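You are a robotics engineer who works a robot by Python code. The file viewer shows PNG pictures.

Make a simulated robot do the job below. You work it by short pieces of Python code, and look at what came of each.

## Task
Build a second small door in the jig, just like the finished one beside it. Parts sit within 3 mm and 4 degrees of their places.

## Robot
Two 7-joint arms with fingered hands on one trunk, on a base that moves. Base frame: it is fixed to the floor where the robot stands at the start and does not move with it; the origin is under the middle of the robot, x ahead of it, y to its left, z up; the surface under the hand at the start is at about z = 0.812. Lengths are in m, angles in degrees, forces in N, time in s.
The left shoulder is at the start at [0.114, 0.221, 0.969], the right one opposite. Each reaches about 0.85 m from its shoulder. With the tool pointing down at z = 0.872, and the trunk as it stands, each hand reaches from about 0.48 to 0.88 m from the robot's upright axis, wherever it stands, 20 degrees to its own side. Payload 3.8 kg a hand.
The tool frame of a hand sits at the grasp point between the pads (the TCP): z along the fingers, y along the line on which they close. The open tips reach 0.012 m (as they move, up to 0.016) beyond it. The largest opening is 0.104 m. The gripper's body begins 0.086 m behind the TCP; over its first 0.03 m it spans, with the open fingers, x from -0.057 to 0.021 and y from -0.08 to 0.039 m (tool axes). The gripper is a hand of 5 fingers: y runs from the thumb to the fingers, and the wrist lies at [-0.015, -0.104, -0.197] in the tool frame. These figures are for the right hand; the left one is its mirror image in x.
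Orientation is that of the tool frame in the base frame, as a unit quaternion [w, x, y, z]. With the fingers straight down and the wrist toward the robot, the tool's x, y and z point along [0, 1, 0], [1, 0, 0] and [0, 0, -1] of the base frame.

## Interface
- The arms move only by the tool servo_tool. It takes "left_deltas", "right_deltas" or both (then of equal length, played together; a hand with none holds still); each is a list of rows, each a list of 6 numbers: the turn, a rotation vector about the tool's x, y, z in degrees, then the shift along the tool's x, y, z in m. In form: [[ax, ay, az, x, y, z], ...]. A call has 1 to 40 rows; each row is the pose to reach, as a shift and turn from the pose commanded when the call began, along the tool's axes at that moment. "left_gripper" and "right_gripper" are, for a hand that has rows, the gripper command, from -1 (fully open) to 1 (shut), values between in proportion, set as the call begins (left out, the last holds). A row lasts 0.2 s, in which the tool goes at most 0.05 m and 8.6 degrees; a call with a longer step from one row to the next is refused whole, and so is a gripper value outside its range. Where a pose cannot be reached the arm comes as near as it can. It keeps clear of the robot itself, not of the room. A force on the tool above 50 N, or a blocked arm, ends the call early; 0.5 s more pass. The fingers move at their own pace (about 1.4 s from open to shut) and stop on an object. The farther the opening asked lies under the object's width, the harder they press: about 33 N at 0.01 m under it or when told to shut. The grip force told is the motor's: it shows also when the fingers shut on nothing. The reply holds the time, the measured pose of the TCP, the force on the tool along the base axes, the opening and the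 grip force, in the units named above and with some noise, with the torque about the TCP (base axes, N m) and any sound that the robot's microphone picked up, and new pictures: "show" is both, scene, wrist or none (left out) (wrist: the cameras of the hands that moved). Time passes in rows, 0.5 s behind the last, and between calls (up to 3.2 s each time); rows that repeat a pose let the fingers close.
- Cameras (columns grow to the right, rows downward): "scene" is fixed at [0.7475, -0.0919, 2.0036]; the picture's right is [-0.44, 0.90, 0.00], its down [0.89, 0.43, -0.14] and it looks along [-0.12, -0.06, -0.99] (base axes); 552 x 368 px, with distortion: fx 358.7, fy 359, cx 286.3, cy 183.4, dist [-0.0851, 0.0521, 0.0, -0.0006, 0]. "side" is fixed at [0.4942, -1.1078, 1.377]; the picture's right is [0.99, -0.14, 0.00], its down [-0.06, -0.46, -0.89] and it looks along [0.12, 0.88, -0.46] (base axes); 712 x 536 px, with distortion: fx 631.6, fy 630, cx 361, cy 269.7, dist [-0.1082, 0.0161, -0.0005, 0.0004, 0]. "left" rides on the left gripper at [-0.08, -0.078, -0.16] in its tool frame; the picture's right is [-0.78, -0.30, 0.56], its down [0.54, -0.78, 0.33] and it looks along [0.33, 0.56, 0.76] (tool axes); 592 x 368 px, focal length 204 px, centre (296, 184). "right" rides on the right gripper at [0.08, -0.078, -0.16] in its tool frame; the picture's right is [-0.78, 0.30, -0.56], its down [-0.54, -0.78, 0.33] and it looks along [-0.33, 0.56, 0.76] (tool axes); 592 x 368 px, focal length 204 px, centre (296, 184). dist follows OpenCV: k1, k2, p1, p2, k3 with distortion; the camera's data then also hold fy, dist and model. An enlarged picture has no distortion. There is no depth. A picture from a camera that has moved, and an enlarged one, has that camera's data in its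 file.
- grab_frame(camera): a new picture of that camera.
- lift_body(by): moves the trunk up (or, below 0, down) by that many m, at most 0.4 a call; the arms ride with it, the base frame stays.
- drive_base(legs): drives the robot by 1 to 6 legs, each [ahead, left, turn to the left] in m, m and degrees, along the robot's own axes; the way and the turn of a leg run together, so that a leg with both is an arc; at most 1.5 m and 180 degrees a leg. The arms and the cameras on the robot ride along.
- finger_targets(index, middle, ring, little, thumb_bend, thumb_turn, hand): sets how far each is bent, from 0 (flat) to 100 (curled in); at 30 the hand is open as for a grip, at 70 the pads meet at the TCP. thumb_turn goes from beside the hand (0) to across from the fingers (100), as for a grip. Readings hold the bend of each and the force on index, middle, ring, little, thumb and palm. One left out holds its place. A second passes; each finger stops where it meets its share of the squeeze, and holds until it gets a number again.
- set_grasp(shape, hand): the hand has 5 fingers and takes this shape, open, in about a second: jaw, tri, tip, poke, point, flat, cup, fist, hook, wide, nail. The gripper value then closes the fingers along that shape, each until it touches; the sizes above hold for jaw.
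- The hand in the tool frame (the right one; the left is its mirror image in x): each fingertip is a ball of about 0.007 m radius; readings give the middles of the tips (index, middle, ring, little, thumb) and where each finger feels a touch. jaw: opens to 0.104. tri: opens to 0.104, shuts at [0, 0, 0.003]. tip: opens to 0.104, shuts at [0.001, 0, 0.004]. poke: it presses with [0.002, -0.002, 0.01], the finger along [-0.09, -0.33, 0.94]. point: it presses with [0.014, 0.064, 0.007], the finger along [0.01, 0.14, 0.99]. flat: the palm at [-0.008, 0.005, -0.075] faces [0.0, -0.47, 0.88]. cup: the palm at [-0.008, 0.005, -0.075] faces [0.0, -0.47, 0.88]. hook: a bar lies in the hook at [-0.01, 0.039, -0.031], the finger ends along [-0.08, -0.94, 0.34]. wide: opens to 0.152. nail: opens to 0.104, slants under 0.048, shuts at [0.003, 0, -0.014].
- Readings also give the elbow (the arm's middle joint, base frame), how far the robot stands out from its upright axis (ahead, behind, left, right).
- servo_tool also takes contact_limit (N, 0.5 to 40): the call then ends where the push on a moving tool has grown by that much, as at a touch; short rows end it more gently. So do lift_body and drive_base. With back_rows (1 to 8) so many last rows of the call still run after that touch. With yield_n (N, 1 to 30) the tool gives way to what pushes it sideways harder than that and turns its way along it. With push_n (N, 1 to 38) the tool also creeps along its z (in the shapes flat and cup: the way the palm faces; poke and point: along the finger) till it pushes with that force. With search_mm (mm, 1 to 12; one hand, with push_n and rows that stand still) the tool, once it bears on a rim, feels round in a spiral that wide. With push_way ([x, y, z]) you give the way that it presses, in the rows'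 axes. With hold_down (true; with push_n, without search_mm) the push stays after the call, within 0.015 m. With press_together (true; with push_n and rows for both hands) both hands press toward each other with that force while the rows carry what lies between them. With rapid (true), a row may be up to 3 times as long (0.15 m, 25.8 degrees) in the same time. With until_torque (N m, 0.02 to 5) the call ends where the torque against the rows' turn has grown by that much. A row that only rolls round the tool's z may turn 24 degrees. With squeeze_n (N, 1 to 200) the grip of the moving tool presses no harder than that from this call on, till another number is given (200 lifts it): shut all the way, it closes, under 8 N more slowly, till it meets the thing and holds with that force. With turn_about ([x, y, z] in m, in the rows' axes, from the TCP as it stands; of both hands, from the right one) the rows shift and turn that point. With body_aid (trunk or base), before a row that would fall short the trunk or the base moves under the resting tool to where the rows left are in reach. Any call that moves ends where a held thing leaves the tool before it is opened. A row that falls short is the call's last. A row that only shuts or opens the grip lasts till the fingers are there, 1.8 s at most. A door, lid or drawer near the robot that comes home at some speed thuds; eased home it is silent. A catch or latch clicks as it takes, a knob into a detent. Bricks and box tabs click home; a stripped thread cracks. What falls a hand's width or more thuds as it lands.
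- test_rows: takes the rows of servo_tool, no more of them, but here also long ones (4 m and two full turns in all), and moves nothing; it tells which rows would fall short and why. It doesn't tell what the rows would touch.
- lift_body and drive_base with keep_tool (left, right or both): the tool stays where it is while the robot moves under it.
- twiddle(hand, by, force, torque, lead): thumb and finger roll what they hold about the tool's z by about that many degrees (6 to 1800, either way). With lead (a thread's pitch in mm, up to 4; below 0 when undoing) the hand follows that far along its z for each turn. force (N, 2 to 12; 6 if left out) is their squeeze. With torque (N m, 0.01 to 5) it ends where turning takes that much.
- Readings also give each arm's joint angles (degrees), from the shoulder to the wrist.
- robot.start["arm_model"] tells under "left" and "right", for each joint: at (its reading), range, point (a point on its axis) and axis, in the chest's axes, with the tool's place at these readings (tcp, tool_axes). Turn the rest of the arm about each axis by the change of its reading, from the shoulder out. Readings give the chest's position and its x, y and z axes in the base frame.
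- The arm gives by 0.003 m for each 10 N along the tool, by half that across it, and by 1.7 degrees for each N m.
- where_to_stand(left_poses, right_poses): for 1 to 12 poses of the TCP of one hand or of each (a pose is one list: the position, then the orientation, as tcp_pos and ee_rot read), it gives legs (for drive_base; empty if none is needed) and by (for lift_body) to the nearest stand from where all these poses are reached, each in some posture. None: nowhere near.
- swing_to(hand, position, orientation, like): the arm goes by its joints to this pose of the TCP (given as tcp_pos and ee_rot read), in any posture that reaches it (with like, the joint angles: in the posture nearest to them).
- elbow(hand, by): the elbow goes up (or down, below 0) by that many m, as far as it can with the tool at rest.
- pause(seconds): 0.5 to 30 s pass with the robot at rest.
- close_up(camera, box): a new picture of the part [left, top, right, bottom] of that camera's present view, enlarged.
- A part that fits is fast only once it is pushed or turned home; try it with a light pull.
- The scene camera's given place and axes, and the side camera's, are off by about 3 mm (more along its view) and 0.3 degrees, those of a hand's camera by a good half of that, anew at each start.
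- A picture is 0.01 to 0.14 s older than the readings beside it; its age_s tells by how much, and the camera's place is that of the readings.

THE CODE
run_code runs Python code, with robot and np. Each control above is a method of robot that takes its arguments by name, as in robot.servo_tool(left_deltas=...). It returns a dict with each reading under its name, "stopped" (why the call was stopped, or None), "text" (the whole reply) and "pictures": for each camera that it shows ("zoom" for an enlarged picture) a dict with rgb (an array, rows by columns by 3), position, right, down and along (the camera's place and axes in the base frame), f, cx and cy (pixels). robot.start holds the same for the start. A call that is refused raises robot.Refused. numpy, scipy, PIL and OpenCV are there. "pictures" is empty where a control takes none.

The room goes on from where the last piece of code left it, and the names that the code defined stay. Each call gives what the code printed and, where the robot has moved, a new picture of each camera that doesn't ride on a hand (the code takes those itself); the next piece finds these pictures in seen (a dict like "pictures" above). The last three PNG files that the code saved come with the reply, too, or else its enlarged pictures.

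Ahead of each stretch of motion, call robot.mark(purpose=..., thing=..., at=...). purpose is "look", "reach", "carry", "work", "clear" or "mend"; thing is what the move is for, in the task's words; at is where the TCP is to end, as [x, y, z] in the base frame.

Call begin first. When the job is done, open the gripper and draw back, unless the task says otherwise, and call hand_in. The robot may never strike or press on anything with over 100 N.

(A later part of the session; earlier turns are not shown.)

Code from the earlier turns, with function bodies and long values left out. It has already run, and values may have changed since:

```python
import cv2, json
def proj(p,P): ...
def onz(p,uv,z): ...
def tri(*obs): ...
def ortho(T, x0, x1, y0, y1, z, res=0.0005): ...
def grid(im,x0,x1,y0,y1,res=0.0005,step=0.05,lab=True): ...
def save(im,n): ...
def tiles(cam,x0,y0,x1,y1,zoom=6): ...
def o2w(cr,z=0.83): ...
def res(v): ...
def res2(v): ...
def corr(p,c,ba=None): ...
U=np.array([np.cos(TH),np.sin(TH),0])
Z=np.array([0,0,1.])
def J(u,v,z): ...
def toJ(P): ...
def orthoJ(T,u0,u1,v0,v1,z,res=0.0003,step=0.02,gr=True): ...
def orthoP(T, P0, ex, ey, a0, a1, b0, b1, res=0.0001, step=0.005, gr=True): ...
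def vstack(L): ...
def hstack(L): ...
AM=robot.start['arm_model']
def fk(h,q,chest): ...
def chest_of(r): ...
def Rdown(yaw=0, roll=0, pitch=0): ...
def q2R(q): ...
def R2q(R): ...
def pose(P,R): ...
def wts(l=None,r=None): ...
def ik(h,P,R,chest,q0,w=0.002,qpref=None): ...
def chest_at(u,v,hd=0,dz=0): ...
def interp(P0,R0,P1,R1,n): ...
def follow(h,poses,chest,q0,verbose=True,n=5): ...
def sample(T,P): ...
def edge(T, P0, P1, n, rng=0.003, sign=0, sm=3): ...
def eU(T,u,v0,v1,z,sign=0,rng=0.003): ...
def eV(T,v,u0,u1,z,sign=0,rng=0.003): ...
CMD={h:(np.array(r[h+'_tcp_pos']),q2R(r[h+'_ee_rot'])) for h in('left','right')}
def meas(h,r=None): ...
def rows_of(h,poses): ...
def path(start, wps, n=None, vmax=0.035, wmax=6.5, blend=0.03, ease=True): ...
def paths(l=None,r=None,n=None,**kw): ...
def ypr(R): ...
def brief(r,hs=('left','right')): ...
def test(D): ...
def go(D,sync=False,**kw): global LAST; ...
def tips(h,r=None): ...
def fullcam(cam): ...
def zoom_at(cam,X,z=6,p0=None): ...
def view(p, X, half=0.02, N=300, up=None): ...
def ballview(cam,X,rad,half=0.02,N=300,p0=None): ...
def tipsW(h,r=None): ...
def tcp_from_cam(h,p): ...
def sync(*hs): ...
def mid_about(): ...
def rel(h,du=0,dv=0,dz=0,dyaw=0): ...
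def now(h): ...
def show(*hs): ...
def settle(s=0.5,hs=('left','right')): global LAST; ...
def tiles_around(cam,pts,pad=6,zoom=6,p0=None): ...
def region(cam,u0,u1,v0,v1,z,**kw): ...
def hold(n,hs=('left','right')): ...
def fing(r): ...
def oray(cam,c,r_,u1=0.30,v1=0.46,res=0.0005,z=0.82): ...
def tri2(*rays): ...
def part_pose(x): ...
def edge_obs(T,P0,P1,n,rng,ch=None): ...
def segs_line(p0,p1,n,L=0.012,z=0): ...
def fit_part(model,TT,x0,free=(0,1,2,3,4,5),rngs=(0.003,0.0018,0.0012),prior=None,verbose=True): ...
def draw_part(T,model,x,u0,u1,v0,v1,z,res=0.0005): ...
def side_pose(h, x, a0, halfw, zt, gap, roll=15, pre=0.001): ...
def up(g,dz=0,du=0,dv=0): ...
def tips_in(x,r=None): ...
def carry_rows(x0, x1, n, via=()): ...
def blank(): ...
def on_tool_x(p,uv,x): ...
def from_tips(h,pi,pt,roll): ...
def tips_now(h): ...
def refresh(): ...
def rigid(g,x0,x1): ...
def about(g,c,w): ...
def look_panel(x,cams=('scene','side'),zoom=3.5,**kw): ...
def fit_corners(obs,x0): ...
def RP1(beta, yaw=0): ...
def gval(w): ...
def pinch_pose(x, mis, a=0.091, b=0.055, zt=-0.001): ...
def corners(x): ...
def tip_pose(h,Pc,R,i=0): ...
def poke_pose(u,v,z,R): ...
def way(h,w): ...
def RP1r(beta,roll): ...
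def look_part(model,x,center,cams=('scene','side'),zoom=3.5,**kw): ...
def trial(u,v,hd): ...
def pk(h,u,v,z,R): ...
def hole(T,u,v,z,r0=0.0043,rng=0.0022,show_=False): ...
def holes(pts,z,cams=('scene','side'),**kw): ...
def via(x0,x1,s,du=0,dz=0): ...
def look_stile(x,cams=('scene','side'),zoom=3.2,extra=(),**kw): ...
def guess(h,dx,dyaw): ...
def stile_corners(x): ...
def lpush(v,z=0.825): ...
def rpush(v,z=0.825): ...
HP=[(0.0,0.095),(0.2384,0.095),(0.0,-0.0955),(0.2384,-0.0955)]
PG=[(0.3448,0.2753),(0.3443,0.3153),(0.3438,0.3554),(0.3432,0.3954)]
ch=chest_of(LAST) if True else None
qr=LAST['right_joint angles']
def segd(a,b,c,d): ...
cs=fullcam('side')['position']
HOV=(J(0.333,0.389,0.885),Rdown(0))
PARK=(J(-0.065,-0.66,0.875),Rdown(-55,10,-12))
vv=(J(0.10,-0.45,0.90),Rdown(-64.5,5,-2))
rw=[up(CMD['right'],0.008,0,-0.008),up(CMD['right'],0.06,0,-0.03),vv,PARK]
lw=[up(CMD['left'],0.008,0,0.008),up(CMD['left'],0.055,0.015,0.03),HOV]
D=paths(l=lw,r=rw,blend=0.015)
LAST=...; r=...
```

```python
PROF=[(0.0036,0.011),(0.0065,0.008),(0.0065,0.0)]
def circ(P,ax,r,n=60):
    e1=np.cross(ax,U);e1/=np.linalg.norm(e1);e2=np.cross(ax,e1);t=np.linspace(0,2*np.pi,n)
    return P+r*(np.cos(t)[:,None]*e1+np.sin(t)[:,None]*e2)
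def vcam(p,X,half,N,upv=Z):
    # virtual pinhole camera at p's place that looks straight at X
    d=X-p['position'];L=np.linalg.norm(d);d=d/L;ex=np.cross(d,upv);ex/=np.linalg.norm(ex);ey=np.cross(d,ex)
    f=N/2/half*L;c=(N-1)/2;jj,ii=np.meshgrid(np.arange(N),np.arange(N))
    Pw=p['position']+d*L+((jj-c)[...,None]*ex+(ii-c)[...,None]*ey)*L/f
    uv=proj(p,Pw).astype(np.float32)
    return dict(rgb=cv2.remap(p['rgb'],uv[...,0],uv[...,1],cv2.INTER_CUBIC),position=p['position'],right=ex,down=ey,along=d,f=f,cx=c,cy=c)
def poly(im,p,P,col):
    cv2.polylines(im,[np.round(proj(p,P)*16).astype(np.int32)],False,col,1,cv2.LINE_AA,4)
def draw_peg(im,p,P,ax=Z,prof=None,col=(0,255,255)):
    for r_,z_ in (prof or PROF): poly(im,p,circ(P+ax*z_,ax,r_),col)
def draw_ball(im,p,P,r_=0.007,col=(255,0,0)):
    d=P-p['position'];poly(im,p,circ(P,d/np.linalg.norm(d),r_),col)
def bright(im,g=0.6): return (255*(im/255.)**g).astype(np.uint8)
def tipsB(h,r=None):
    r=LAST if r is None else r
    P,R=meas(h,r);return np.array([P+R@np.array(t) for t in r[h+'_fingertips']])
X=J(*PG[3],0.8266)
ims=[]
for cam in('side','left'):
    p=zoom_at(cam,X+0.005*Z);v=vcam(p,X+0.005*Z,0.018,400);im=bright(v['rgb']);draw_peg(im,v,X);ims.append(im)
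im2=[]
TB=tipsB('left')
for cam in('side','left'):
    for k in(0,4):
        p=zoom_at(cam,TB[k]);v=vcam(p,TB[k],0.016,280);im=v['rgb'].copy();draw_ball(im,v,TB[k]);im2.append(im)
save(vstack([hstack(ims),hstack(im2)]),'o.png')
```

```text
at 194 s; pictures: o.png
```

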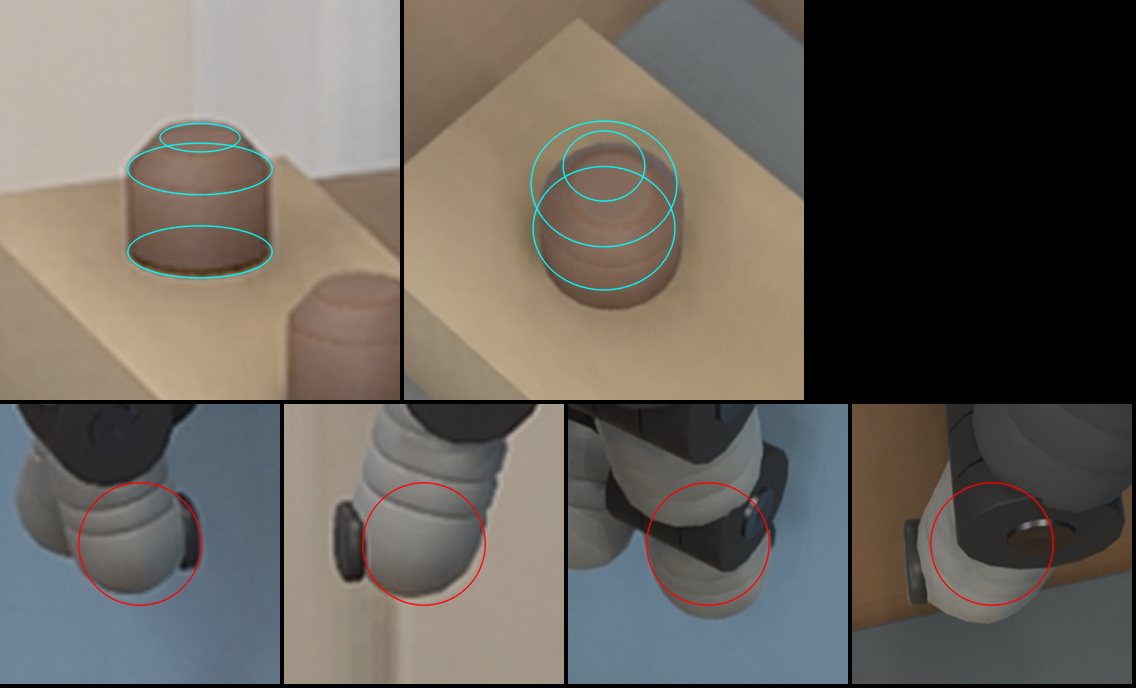

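```python
G=(J(0.3451,0.3940,0.8408),Rdown(0))
robot.mark(purpose='reach',thing='first peg',at=[float(x) for x in G[0]])
D=paths(l=[up(G,0.02),G],n=6,blend=0.015)
r=go(D,left_gripper=gval(0.028))
print(r['left_fingertips']);print(tips('left'))
def pegview(X,cams=('side','left'),half=0.03,N=520,prof=None,balls=True,g=0.7,dz=0.005):
    ims=[];TB=tipsB('left');out={}
    for cam in cams:
        p=zoom_at(cam,X+dz*Z,6 if cam!='left' else 5);v=vcam(p,X+dz*Z,half,N,Z if cam!='scene' else U);im=bright(v['rgb'],g);out[cam]=v
        if prof!=0:draw_peg(im,v,X,prof=prof)
        if balls:
            for k in(0,1,4):draw_ball(im,v,TB[k],0.0064)
        ims.append(im)
    return hstack(ims),out
im,_=pegview(X);save(im,'o.png')
```

```text
t 195.9 stopped: None
l J [345.8 394.2 839.3] ypr [-0.2 -0.1  0.2] F [-0.4  0.6  0.9] M [-0.02 -0.02  0.01] open 0.0294 ff [0.1, 0.1, 0.0, 0.0, 0.0, 0.1] q [107  50 -67  58  72 -68   9] elb [-0.08  0.43  0.96]
{"left joints allow a turn about the tool's z of": [30.0, -80.0]}
[[-0.0096, 0.0209, 0.0046], [0.0086, 0.0205, 0.0038], [0.0251, -0.0069, -0.0557], [0.0364, -0.0082, -0.0619], [-0.0003, -0.0201, 0.0033]]
[[366.6057 384.5356 834.6204]
 [366.2715 402.7377 835.4016]
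 [339.1862 419.3977 895.001 ]
 [337.9517 430.709  901.1939]
 [325.6438 393.9776 836.0874]]
at 196 s; pictures: scene, side, o.png
```

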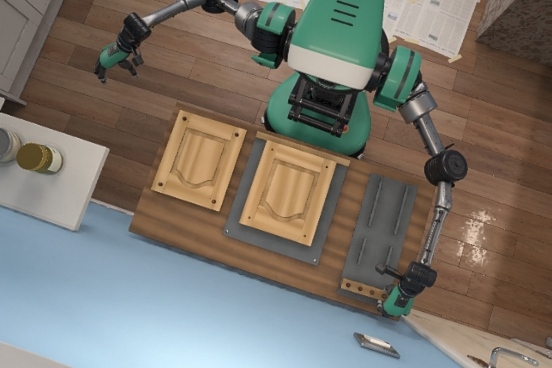

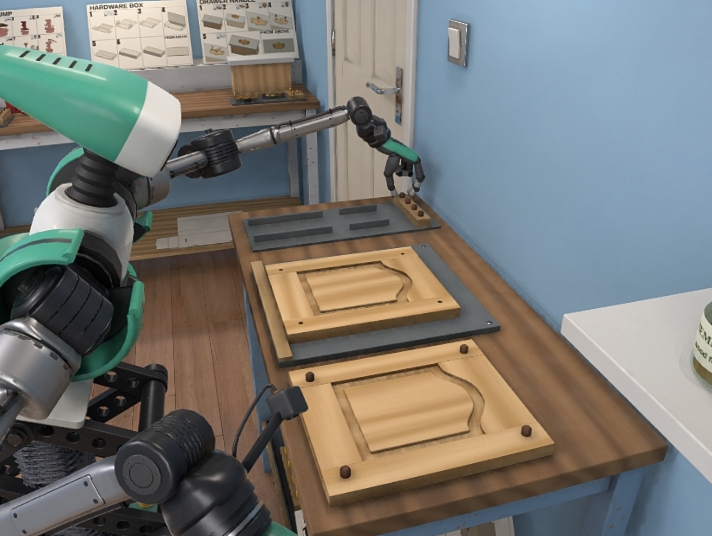

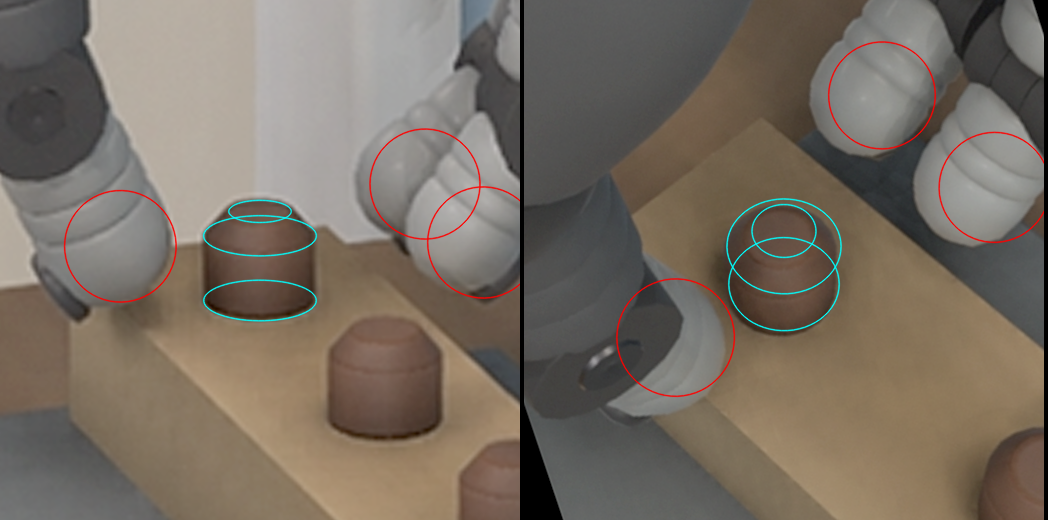

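```python
G2=up(G,0.0007,0.0002,0.0006)
r=go({'left':[G2]*5},left_gripper=1.0,squeeze_n=10)
print(r['left_fingertips'],r['left_finger_force']);print(tips('left'))
im,_=pegview(X);save(im,'o.png')
```

```text
t 198.0 stopped: None
l J [345.7 394.7 840.4] ypr [-0.2 -0.1  0.2] F [ 0.7 -0.7  0.8] M [ 0.04  0.04 -0.02] open 0.002 ff [2.7, 5.1, 0.0, 0.0, 7.0, 0.0] q [107  50 -67  58  72 -68   9] elb [-0.08  0.43  0.96]
{'left_mean force': [-0.27, -0.02, 0.02], 'left_touch': [[-0.0048, 0.0043, 0.0048], [0.0057, 0.0056, 0.0054], None, None, [-0.0009, -0.005, 0.004]], 'right_mean force': [-0.13, -0.08, -0.01], "left joints allow a turn about the tool's z of": [30.0, -80.0]}
[[-0.0093, 0.0066, 0.0042], [0.009, 0.0082, 0.0034], [0.0246, -0.0069, -0.064], [0.0359, -0.0082, -0.0684], [-0.0013, -0.011, 0.004]] 7.4
[[352.2783 385.3941 836.1819]
 [353.9444 403.6893 836.9544]
 [339.1901 419.4159 904.4015]
 [337.9479 430.7252 908.7944]
 [334.7068 393.4546 836.4491]]
at 198 s; pictures: scene, side, o.png
```

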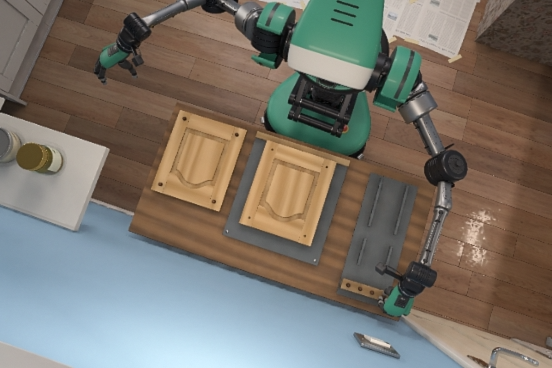

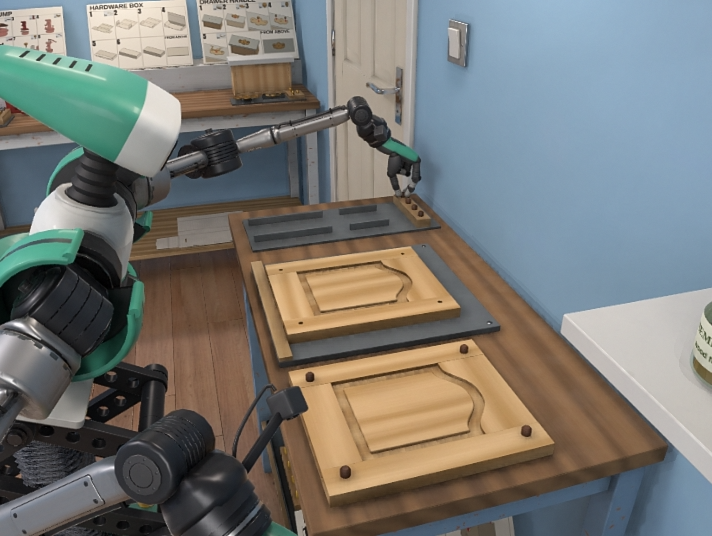

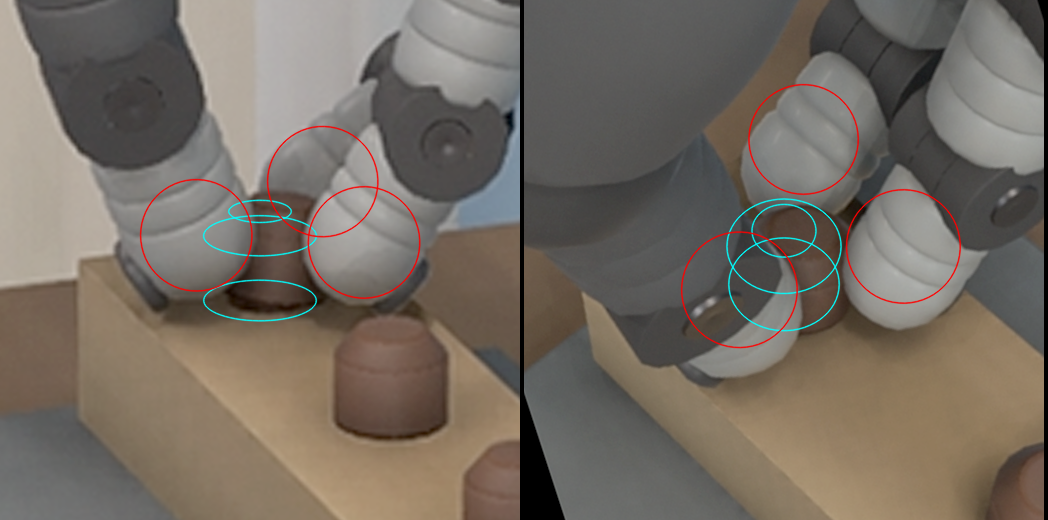

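```python
HOLES={'FL':(0.2387,0.0952),'FR':(0.2385,-0.0952),'NL':(0.0002,0.0953),'NR':(0.0,-0.0951)}
G0=CMD['left']
A=(J(0.2385,0.0942,0.8725),Rdown(-10))
D1=path(G0,[up(G0,0.026)],n=4,ease=False)
D2=path(D1[-1],[up(G0,0.042),(J(0.25,0.125,0.883),Rdown(-9)),A],n=13,blend=0.012,ease=True)
D={'left':D1+D2};test(D)
robot.mark(purpose='carry',thing='first peg to the far-left hole',at=[float(x) for x in J(0.2385,0.0942,0.8455)])
r=go(D)
print(r['left_fingertips'],r['left_finger_force']);print(tips('left'))
P,R=meas('left');X=P+R@np.array([0.0009,0.0009,0.0135])
im,_=pegview(X,half=0.035,dz=-0.008,balls=False);save(im,'o.png')
```

```text
every row is in reach
left fingertips at the last pose, as now bent (base frame): [[0.734, -0.042, 0.868], [0.735, -0.025, 0.868], [0.721, -0.008, 0.935], [0.721, 0.003, 0.94], [0.716, -0.034, 0.869]]
t 201.4 stopped: stopped in row 15 (left hand): the held thing left the tool; the commanded pose is now the measured one
l J [269.  179.3 884.4] ypr [-7.4 -0.2  0.5] F [-0.1  0.7  0.3] M [0.02 0.01 0.  ] open 0.0 ff [0.0, 0.0, 0.0, 0.0, 0.0, 0.0] q [109  46 -68  91  66 -81  37] elb [-0.06  0.41  0.97]
{"left joints allow a turn about the tool's z of": [90.0, -110.0], 'stopped in row 15 (left hand)': 'the held thing left the tool; the commanded pose is now the measured one'}
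[[-0.0091, 0.0045, 0.0038], [0.0089, 0.0039, 0.0034], [0.0253, -0.0075, -0.056], [0.0368, -0.0086, -0.0621], [0.0, -0.0048, 0.0033]] 9.9
[[272.2497 169.7127 880.5873]
 [273.9806 187.6403 880.9421]
 [265.3143 205.4736 940.3908]
 [265.7609 217.0296 946.4678]
 [264.2063 179.9375 881.1409]]
at 202 s; pictures: scene, side, o.png
```

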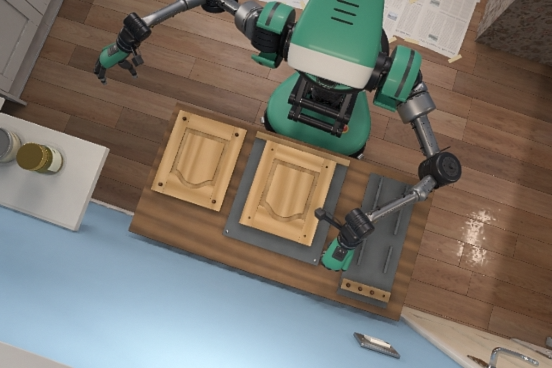

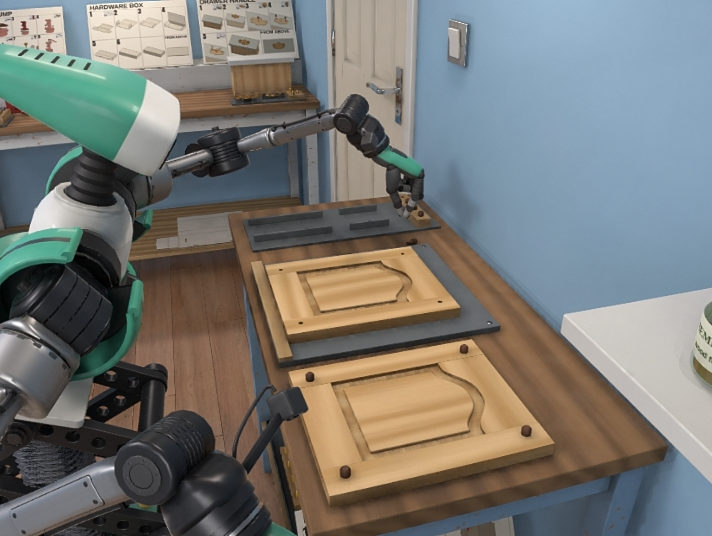

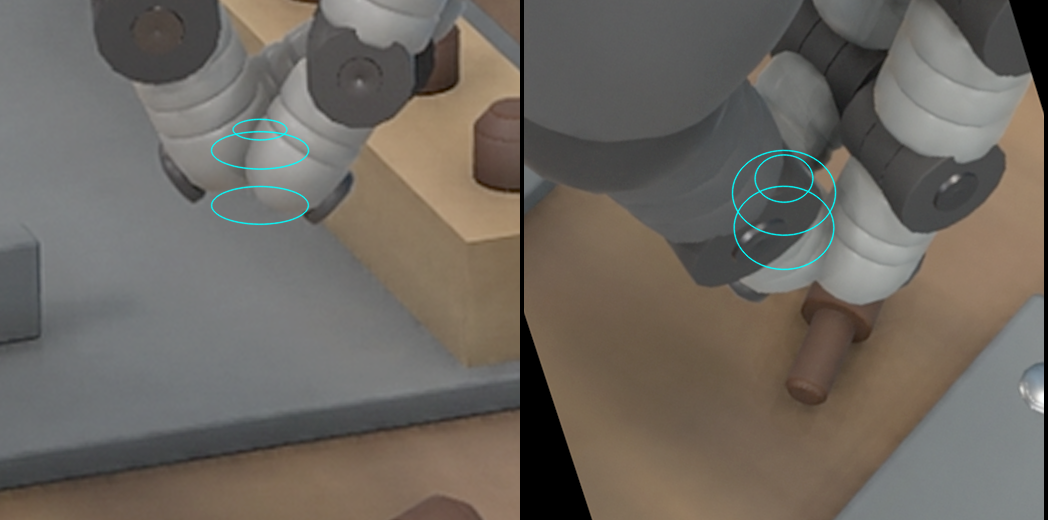

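```python
Xg=J(0.298,0.195,0.806)
ims=[];VV={}
for cam in('side','left','scene'):
    p=zoom_at(cam,Xg,6 if cam!='left' else 5);v=vcam(p,Xg,0.035,420,Z if cam!='scene' else U);VV[cam]=v;ims.append(bright(v['rgb'],0.7))
p=zoom_at('scene',J(0.344,0.335,0.835))
a=orthoJ([p],0.315,0.375,0.25,0.42,0.8376,res=0.00016,step=0.01)
save(vstack([hstack(ims),a]),'o.png')
```

```text
at 202 s; pictures: o.png
```

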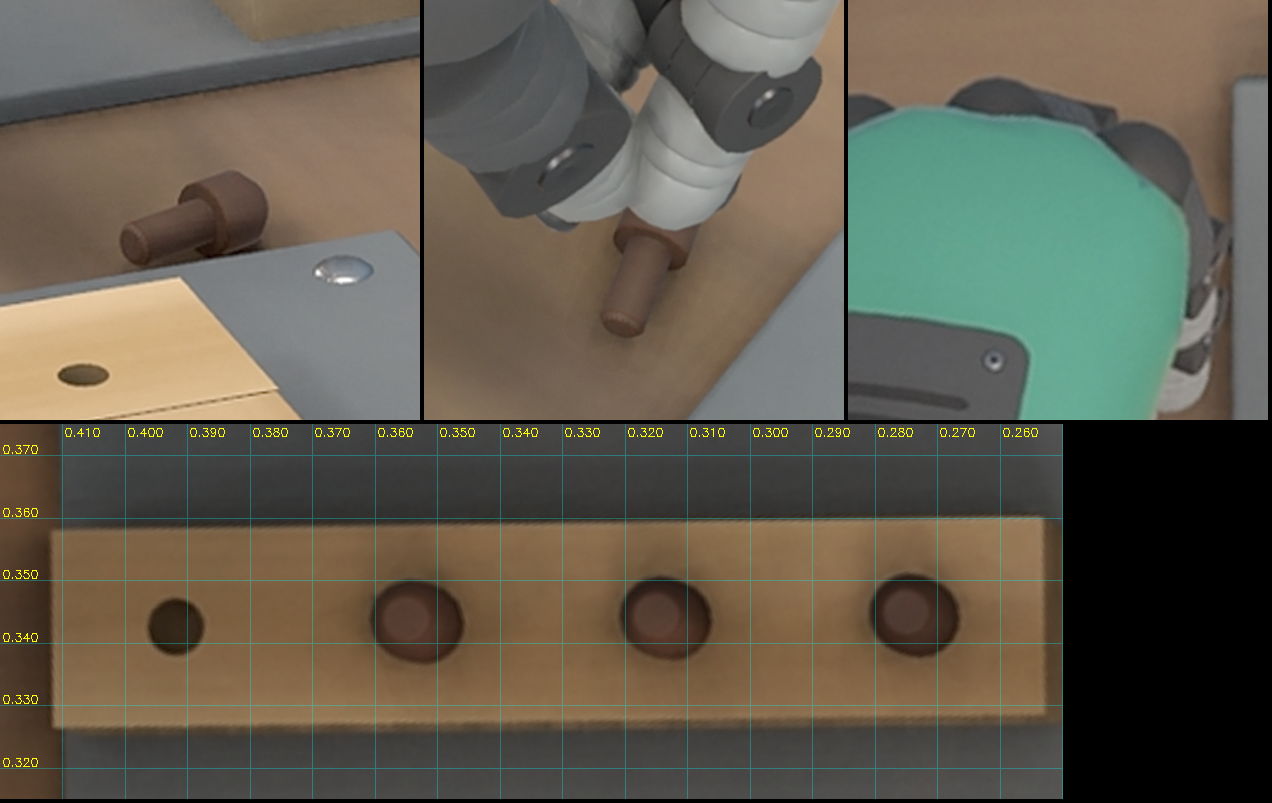

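```python
Xt,e1=tri((VV['side'],(133,241)),(VV['left'],(199,324)));Xh,e2=tri((VV['side'],(204,220)),(VV['left'],(226,241)))
print(toJ(Xt)*1000,e1,toJ(Xh)*1000,e2,np.linalg.norm(Xh-Xt))
a_=toJ(Xh)-toJ(Xt);print('az',np.degrees(np.arctan2(a_[1],a_[0])),'el',np.degrees(np.arcsin(a_[2]/np.linalg.norm(a_))))
ch=chest_of(LAST);ql=LAST['left_joint angles']
print(AM['left']['range'])
for yaw in(-30,-45):
    q=follow('left',[('pick',J(0.30,0.20,0.812),Rdown(yaw,-38))],ch,ql,n=10)
for nm,(u,v) in list(HOLES.items())+[('blk',PG[0])]:
    for yaw in(-30,-60,-90,-110):
        q2=follow('left',[('%s %d'%(nm,yaw),J(u,v,0.845),Rdown(yaw,52))],ch,q,n=14)
```

```text
[279.198  182.3395 808.8187] [0.00042674214229473614, 0.0004267421422946503] [294.3795 188.6594 807.3692] [0.00019870538873308907, 0.0001987053887330788] 0.016508136424510173
az 22.601322905752067 el -5.03716423741719
[[-66.0, 170.0], [-23.0, 147.0], [-147.0, 147.0], [2.0, 144.0], [-164.0, 164.0], [-115.0, 115.0], [-172.0, 172.0]]
l pick err 0.0/0.0 [ 94  38 -51  50 106 -76 -11] elbow [-0.05  0.38  0.91] sw 0.588
l pick err 5.0/5.0 [107  20 -52  11 105 -92 -38] elbow [-0.01  0.3   0.96] sw 0.623
l FL -30 err 0.0/0.0 [108  29 -85 105  27 -96  24] elbow [-0.02  0.34  0.96] sw 0.427
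l FL -60 err 0.0/0.0 [ 95  45 -71 117  31 -70  -2] elbow [-0.07  0.41  0.92] sw 0.375
l FL -90 err 0.0/0.0 [ 83  54 -56 114  64 -47 -49] elbow [-0.11  0.45  0.89] sw 0.390
l FL -110 err 0.0/0.0 [ 76  50 -44 103  94 -54 -89] elbow [-0.11  0.43  0.87] sw 0.433
l FR -30 err 0.0/0.0 [115  -8 -93  68  34 -94  29] elbow [-0.02  0.15  0.99] sw 0.547
l FR -60 err 0.0/0.0 [107  11 -84  93  28 -76  11] elbow [-0.    0.24  0.95] sw 0.472
l FR -90 err 0.0/0.0 [ 96  24 -72  99  44 -53 -26] elbow [-0.02  0.31  0.9 ] sw 0.448
l FR -110 err 0.0/0.0 [ 90  25 -62  94  72 -48 -65] elbow [-0.03  0.32  0.88] sw 0.468
l NL -30 err 0.4/0.4 [ 146   20 -108  144   66 -107   73] elbow [-0.05  0.3   1.12] sw 0.250
l NL -60 err 53.5/53.5 [ 170   22 -120  144   71  -70   53] elbow [-0.13  0.31  1.2 ] sw 0.250
l NL -90 err 64.5/64.5 [ 170   69 -136  144   94  -34  -35] elbow [-0.2   0.49  1.06] sw 0.250
l NL -110 err 34.6/34.6 [ 170   87 -144  144  118  -35  -85] elbow [-0.24  0.52  0.99] sw 0.250
l NR -30 err 0.0/0.0 [ 134  -14  -98  106   64 -115   66] elbow [-0.04  0.12  1.07] sw 0.423
l NR -60 err 0.0/0.0 [ 113    3  -89  127   33 -111   37] elbow [-0.    0.2   0.97] sw 0.331
l NR -90 err 0.0/0.0 [ 96  22 -79 140  27 -84   5] elbow [-0.02  0.3   0.9 ] sw 0.269
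l NR -110 err 0.0/0.0 [ 85  33 -68 141  42 -64 -22] elbow [-0.05  0.36  0.86] sw 0.264
l blk -30 err 0.0/0.0 [103  47 -77  91  29 -70   4] elbow [-0.07  0.41  0.94] sw 0.478
l blk -60 err 0.0/0.0 [ 91  58 -62  94  53 -46 -34] elbow [-0.11  0.46  0.92] sw 0.466
l blk -90 err 0.0/0.0 [ 81  54 -43  79  97 -53 -97] elbow [-0.11  0.45  0.89] sw 0.516
l blk -110 err 0.0/0.0 [  87   45  -38   58  108  -75 -125] elbow [-0.08  0.41  0.9 ] sw 0.572
at 202 s; pictures: none, as the robot has not moved
```

```python
PG=[(0.3448,0.2750),(0.3443,0.3150),(0.3439,0.3550),(0.3433,0.3950)]
def over(i,z,du=0,dv=0): return J(PG[i][0]-0.0012+du,PG[i][1]-0.0011+dv,z),Rdown(0)
H=over(0,0.8555)
robot.mark(purpose='reach',thing='second peg',at=[float(x) for x in over(0,0.841)[0]])
D=paths(l=[up(H,0.022,-0.004,-0.004),H],n=8,blend=0.02)
r=go(D,left_gripper=gval(0.018))
print(r['left_fingertips']);print(tips('left'))
X=J(*PG[0],0.8266)
im,_=pegview(X,dz=0.012);save(im,'o.png')
```

```text
t 203.8 stopped: None
l J [343.2 272.9 854.5] ypr [-0.   0.1  0.1] F [0.2 0.3 0.1] M [-0.01 -0.01 -0.02] open 0.0173 ff [0.0, 0.1, 0.0, 0.0, 0.1, 0.0] q [108  44 -68  69  64 -73  26] elb [-0.06  0.4   0.97]
{"left joints allow a turn about the tool's z of": [60.0, -80.0]}
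[[-0.009, 0.0161, 0.0042], [0.0088, 0.0158, 0.0034], [0.025, -0.0068, -0.0552], [0.036, -0.0076, -0.0615], [-0.0002, -0.0166, 0.0039]]
[[359.2519 263.9145 850.2653]
 [358.9638 281.7135 851.0925]
 [336.4506 297.8387 909.7465]
 [335.6655 308.8297 916.0641]
 [326.5577 272.7339 850.6215]]
at 204 s; pictures: scene, side, o.png
```

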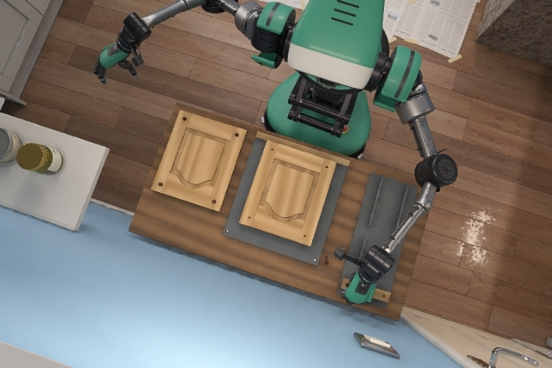

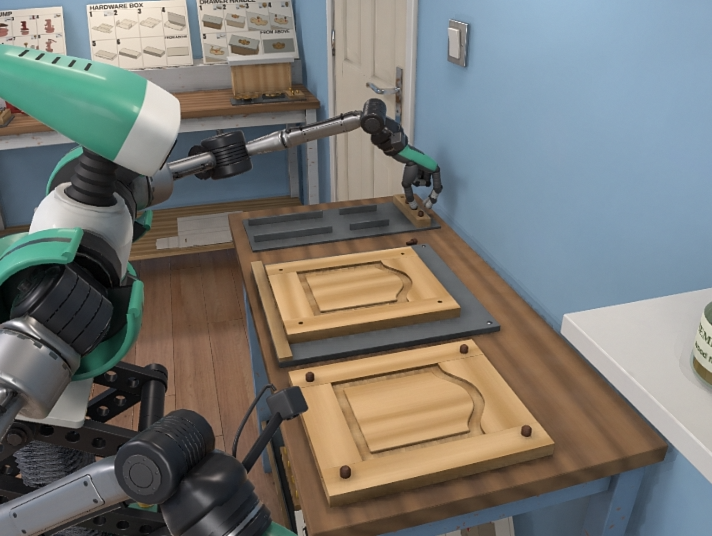

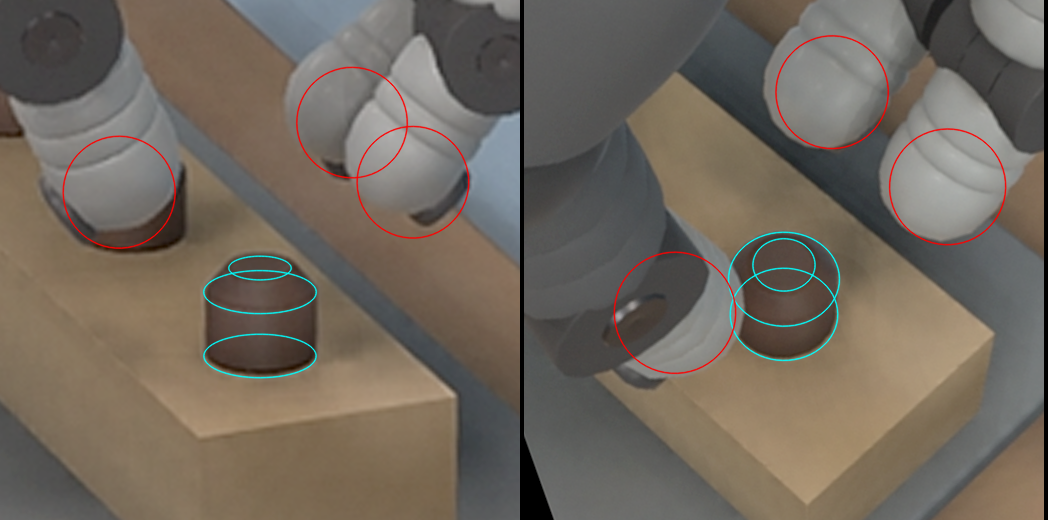

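```python
def pegview(X,cams=('side','left'),half=0.03,N=520,prof=None,balls=True,g=0.7,dz=0.005,ax=Z):
    ims=[];out={};pl=robot.grab_frame(camera='left')['pictures']['left'];P,R=tcp_from_cam('left',pl)
    TB=np.array([P+R@np.array(t) for t in LAST['left_fingertips']]);print('now',np.round(toJ(P)*1000,1),np.round(ypr(R),1))
    for cam in cams:
        p=zoom_at(cam,X+dz*Z,6 if cam!='left' else 5,pl if cam=='left' else None);v=vcam(p,X+dz*Z,half,N,Z if cam!='scene' else U);im=bright(v['rgb'],g);out[cam]=v
        if cam=='left':out['pose']=tcp_from_cam('left',p);print('zoom',np.round(toJ(out['pose'][0])*1000,1))
        if prof!=0:draw_peg(im,v,X,ax=ax,prof=prof)
        if balls:
            for k in(0,1,4):draw_ball(im,v,TB[k],0.0064)
        ims.append(im)
    return hstack(ims),out
im,_=pegview(X,dz=0.012);save(im,'o.png')
for i in range(4):print(np.round(toJ(now('left')[0])*1000,1))
print(toJ(CMD['left'][0]))
```

```text
now [343.4 274.4 856.5] [-0.2  0.   0.2]
zoom [343.4 274.4 856.5]
[343.4 274.4 856.5]
[343.4 274.4 856.5]
[343.4 274.4 856.5]
[343.4 274.4 856.5]
[0.3436 0.2739 0.8555]
at 204 s; pictures: o.png
```

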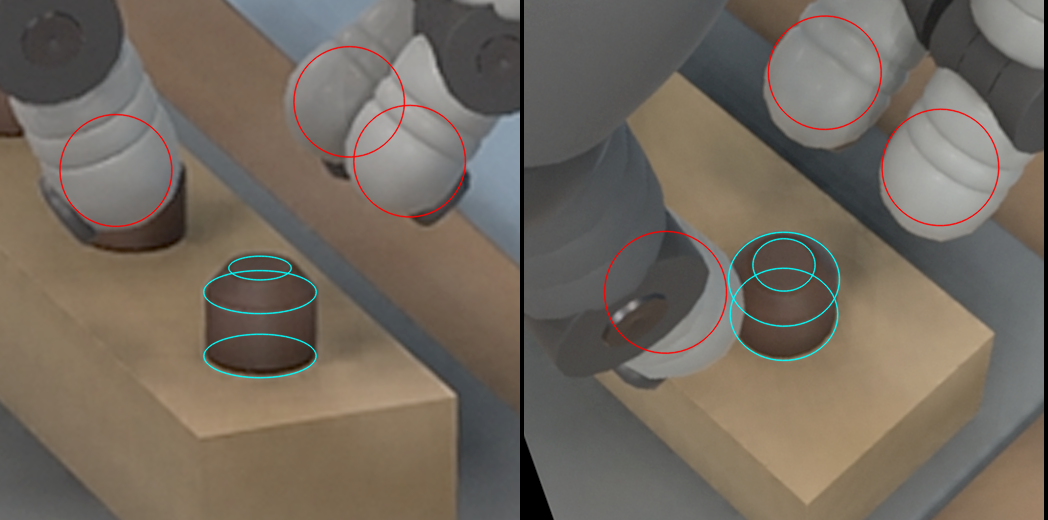

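```python
G=up(CMD['left'],-0.0162,0.0006,0.0012)
r=go(paths(l=[G],n=4))
print(np.round(toJ(now('left')[0])*1000,1))
G2=up(G,-0.0013)
r=go({'left':[G,G,up(G,-0.0007),G2,G2]},left_gripper=gval(0.0055),squeeze_n=3)
print(r['left_fingertips'],r['left_finger_force']);print(tips('left'))
im,_=pegview(X,dz=0.006);save(im,'o.png')
```

```text
t 204.9 stopped: None
l J [344.3 272.1 839.5] ypr [-0.   0.1  0.1] F [ 0.4 -0.5  0.5] M [-0.03  0.02 -0.02] open 0.0173 ff [0.0, 0.0, 0.1, 0.0, 0.0, 0.0] q [106  44 -68  70  64 -72  27] elb [-0.06  0.4   0.96]
{"left joints allow a turn about the tool's z of": [60.0, -80.0]}
[344.7 274.4 839.2]
t 206.6 stopped: None
l J [344.7 273.9 839.8] ypr [-0.   0.1  0.1] F [-0.1  0.1  1.7] M [ 0.01 -0.    0.  ] open 0.0073 ff [0.3, 2.6, 0.1, 0.1, 2.6, 0.0] q [106  44 -68  70  64 -72  27] elb [-0.06  0.4   0.96]
{'left_touch': [[-0.0039, 0.0075, 0.0066], [0.0053, 0.0066, 0.0084], None, None, [-0.001, -0.0049, 0.0059]], "left joints allow a turn about the tool's z of": [60.0, -80.0]}
[[-0.0084, 0.0102, 0.0026], [0.0086, 0.0089, 0.0043], [0.0249, -0.0064, -0.0601], [0.0371, -0.0068, -0.0661], [-0.0008, -0.0096, 0.0018]] 3.2
[[354.906  265.5119 837.1739]
 [353.6141 282.5152 835.5013]
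 [338.4086 298.7273 899.9458]
 [338.0239 310.9185 905.9647]
 [335.1117 273.1226 838.0114]]
now [344.9 274.6 839.8] [-0.1  0.   0.2]
zoom [344.9 274.6 839.8]
at 207 s; pictures: scene, side, o.png
```

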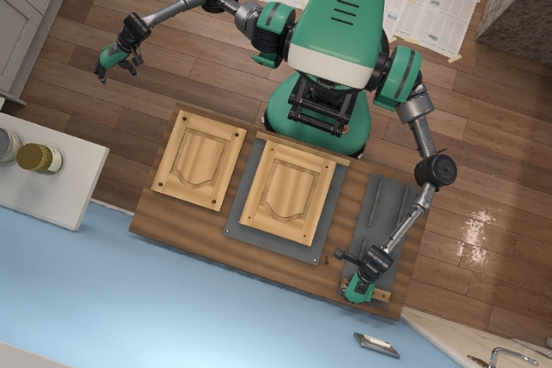

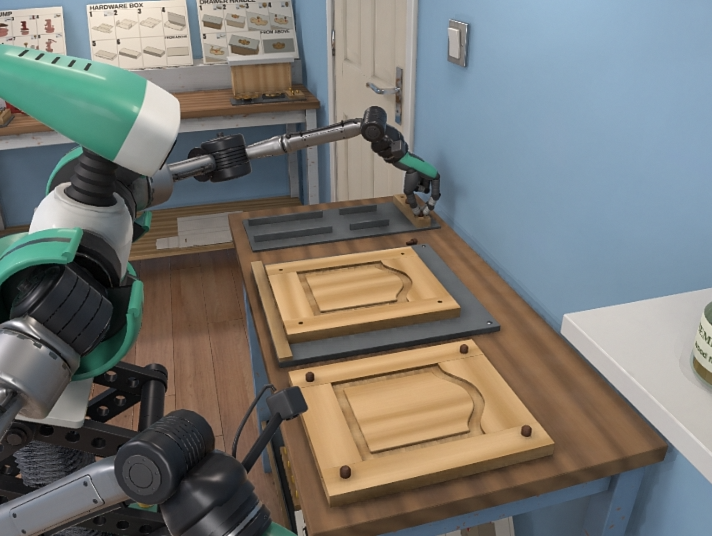

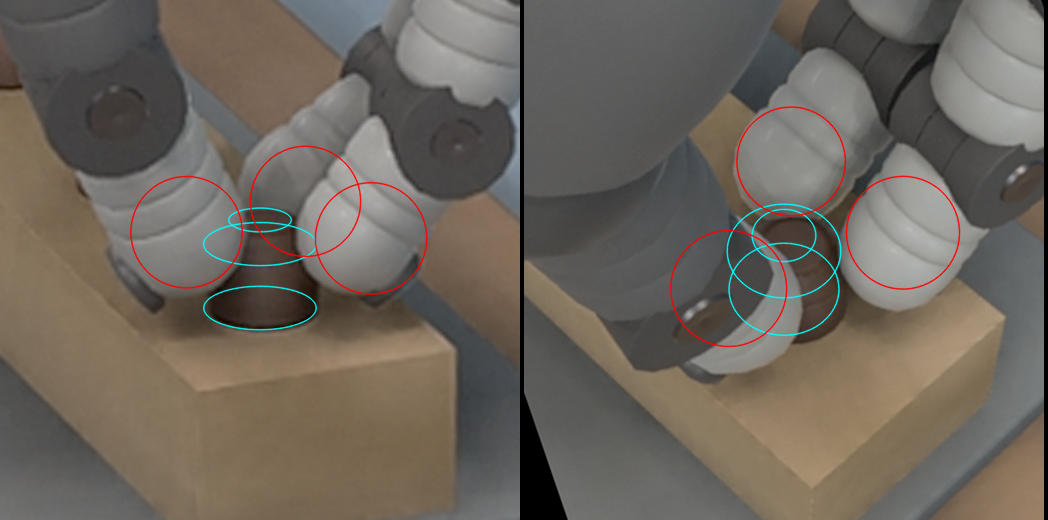

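```python
robot.mark(purpose='carry',thing='second peg out of its block',at=[float(x) for x in up(CMD['left'],0.010)[0]])
G3=up(CMD['left'],0.010)
r=go(paths(l=[G3],n=3))
print(r['left_fingertips'],r['left_finger_force']);print(tips('left'))
X2=X+0.008*Z
im,o1=pegview(X2,dz=0.002,half=0.022);save(im,'o.png')
```

```text
t 207.9 stopped: stopped in row 3 (left hand): the held thing left the tool; the commanded pose is now the measured one
l J [345.  273.8 848. ] ypr [-0.   0.1  0.1] F [0.3 0.4 0.3] M [-0.   -0.01  0.  ] open 0.0062 ff [0.0, 0.0, 0.0, 0.0, 0.1, 0.0] q [107  44 -68  69  64 -72  26] elb [-0.06  0.4   0.96]
{"left joints allow a turn about the tool's z of": [60.0, -80.0], 'stopped in row 3 (left hand)': 'the held thing left the tool; the commanded pose is now the measured one'}
[[-0.009, 0.0111, 0.004], [0.0094, 0.0097, 0.0043], [0.0254, -0.0061, -0.0555], [0.036, -0.007, -0.0619], [-0.0004, -0.0113, 0.0032]] 0.1
[[356.0872 264.7732 843.9719]
 [354.698  283.1744 843.7014]
 [338.9862 299.0938 903.5462]
 [338.1011 309.6846 909.9634]
 [333.6935 273.3855 844.8142]]
now [345.5 275.5 845.4] [-0.1  0.1  0.1]
zoom [345.5 275.5 845.4]
at 208 s; pictures: scene, side, o.png
```

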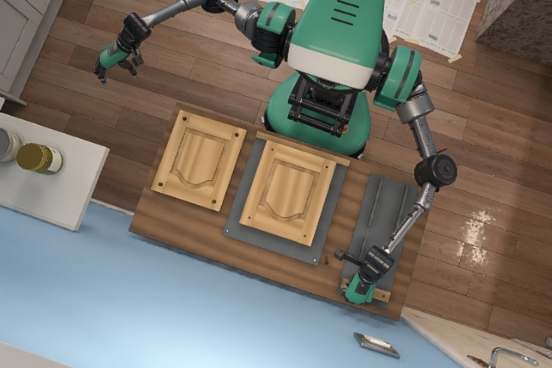

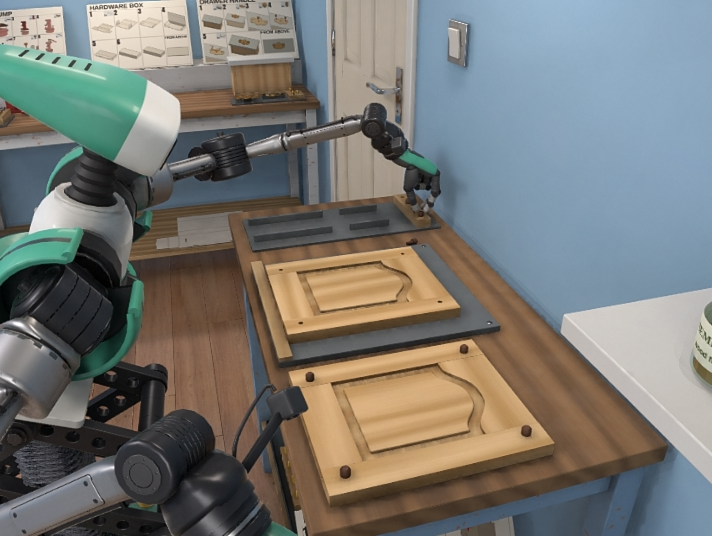

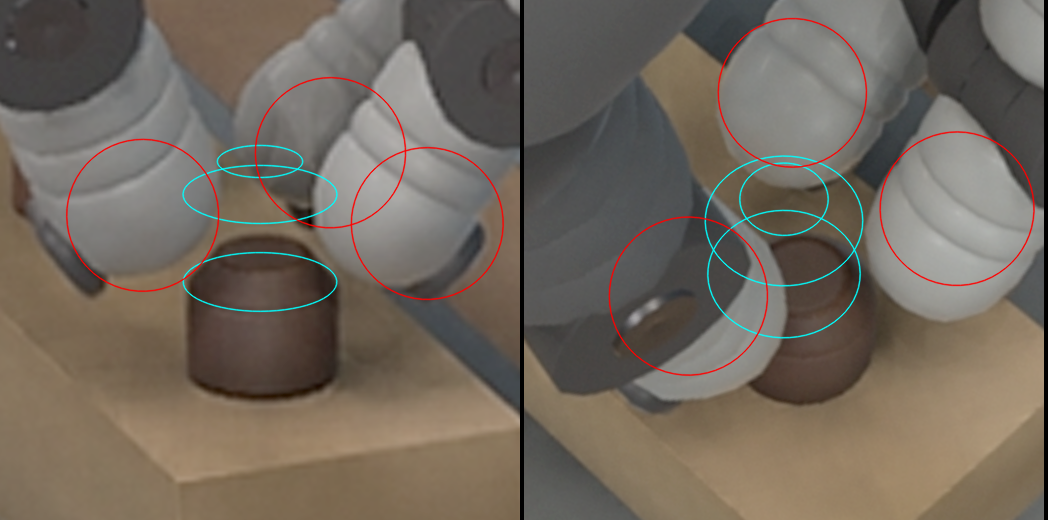

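```python
robot.mark(purpose='mend',thing='second peg: change to the nail pinch',at=[float(x) for x in J(0.345,0.275,0.866)])
CMD['left']=now('left')
H=(J(0.3448,0.2755,0.864),Rdown(0))
r=go(paths(l=[H],n=3))
r=robot.set_grasp(shape='nail',hand='left');LAST=r;print(r['left_fingertips'],r['left_bend'])
H2=up(H,-0.012)
r=go(paths(l=[H2],n=5),left_gripper=gval(0.023),squeeze_n=5)
print(r['left_fingertips'],r['left_bend']);print(tips('left'))
im,o1=pegview(X,dz=0.022,half=0.035,N=560);save(im,'o.png')
```

```text
t 208.9 stopped: None
l J [343.2 274.1 866.3] ypr [-0.   0.1  0.1] F [0.8 0.3 0.5] M [-0.04  0.03 -0.03] open 0.0062 ff [0.1, 0.1, 0.0, 0.1, 0.0, 0.0] q [108  43 -67  68  64 -74  25] elb [-0.06  0.4   0.97]
{"left joints allow a turn about the tool's z of": [50.0, -80.0]}
[[-0.0022, 0.0547, 0.0043], [0.009, -0.0053, -0.0445], [0.0254, -0.0061, -0.0555], [0.036, -0.007, -0.0619], [-0.0009, -0.0558, 0.0032]] [34.0, 92.0, 95.0, 96.0, 35.0, 98.0]
t 211.4 stopped: None
l J [343.9 274.6 853.1] ypr [-0.   0.1  0.1] F [0.5 0.7 0.3] M [ 0.02 -0.02 -0.02] open 0.0298 ff [0.0, 0.0, 0.1, 0.0, 0.0, 0.1] q [107  44 -67  69  64 -73  26] elb [-0.06  0.4   0.96]
{"left joints allow a turn about the tool's z of": [60.0, -80.0]}
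[[-0.002, 0.0187, -0.0136], [0.0078, -0.004, -0.0474], [0.0254, -0.0061, -0.0555], [0.036, -0.007, -0.0619], [-0.0007, -0.0237, -0.0157]] [71.0, 93.0, 95.0, 96.0, 48.0, 100.0]
[[362.6222 272.6003 866.6724]
 [339.9725 282.363  900.5169]
 [337.8938 299.9521 908.6462]
 [337.0087 310.5429 915.0634]
 [320.2258 273.9228 868.83  ]]
now [343.3 274.4 853. ] [-0.2 -0.   0.2]
zoom [343.3 274.4 853. ]
at 212 s; pictures: scene, side, o.png
```

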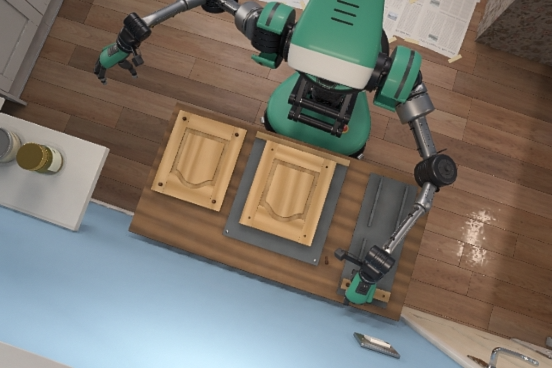

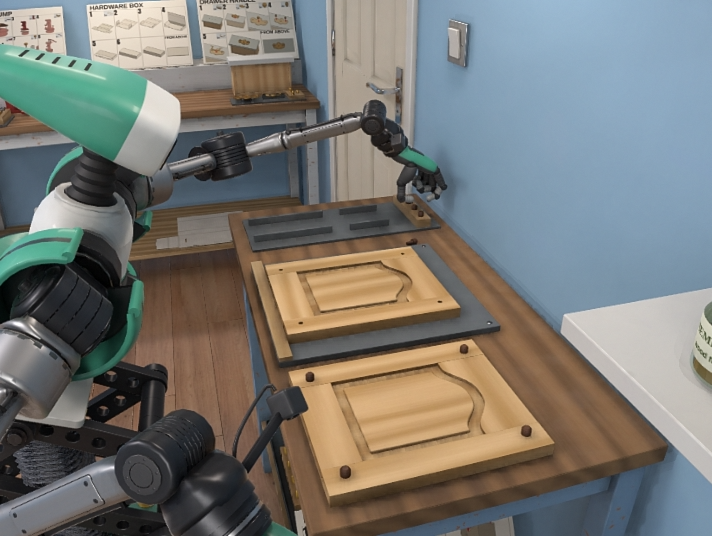

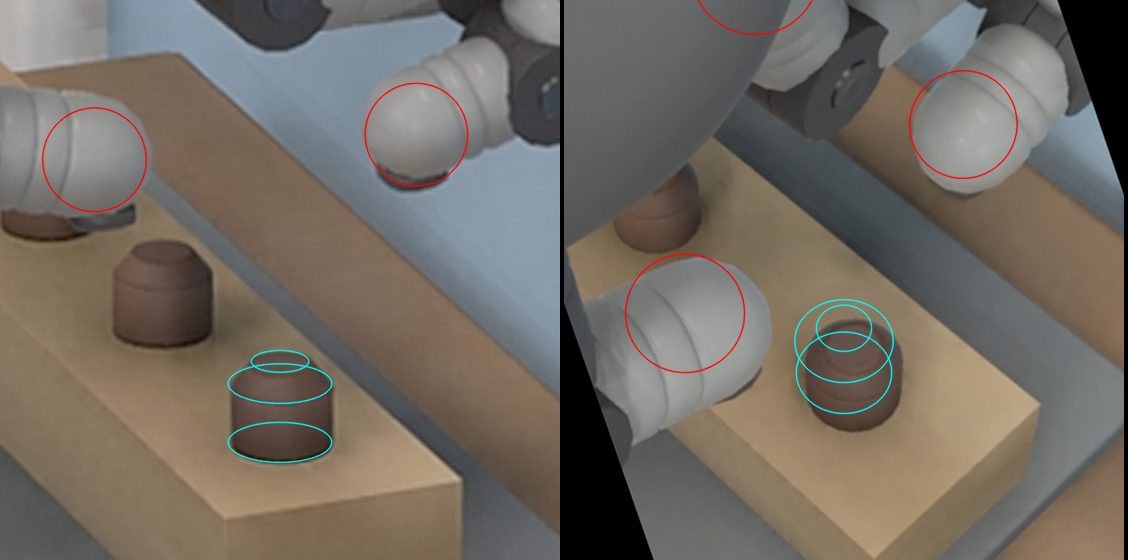

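```python
robot.mark(purpose='reach',thing='second peg',at=[float(x) for x in J(0.346,0.276,0.823)])
Pn,_=now('left');d=J(0.346,0.2761,0.8275)-Pn
G=(CMD['left'][0]+d,Rdown(0))
r=go(paths(l=[up(G,0.012),G],n=5,blend=0.01),left_gripper=gval(0.016))
print(r['left_fingertips'],r['left_bend']);print(tips('left'))
im,o1=pegview(X,dz=0.008,half=0.028,N=560);save(im,'o.png')
```

```text
t 213.0 stopped: None
l J [346.2 275.3 828.4] ypr [-0.   0.1  0.2] F [0.1 0.4 0.5] M [-0.02  0.    0.  ] open 0.0168 ff [0.0, 0.1, 0.1, 0.0, 0.0, 0.1] q [104  44 -68  69  63 -71  26] elb [-0.06  0.4   0.95]
{"left joints allow a turn about the tool's z of": [60.0, -80.0]}
[[-0.0031, 0.0162, -0.0146], [0.0089, -0.0032, -0.0472], [0.0254, -0.0061, -0.0555], [0.0364, -0.0086, -0.0624], [-0.0006, -0.016, -0.0153]] [73.0, 93.0, 95.0, 96.0, 50.0, 100.0]
[[362.4805 272.1856 842.9276]
 [343.2227 284.1417 875.6279]
 [340.3671 300.6293 883.9679]
 [337.9024 311.619  890.8969]
 [330.2852 274.7038 843.765 ]]
now [346.7 276.3 826.4] [-0.2  0.1  0.2]
zoom [346.7 276.3 826.4]
at 213 s; pictures: scene, side, o.png
```

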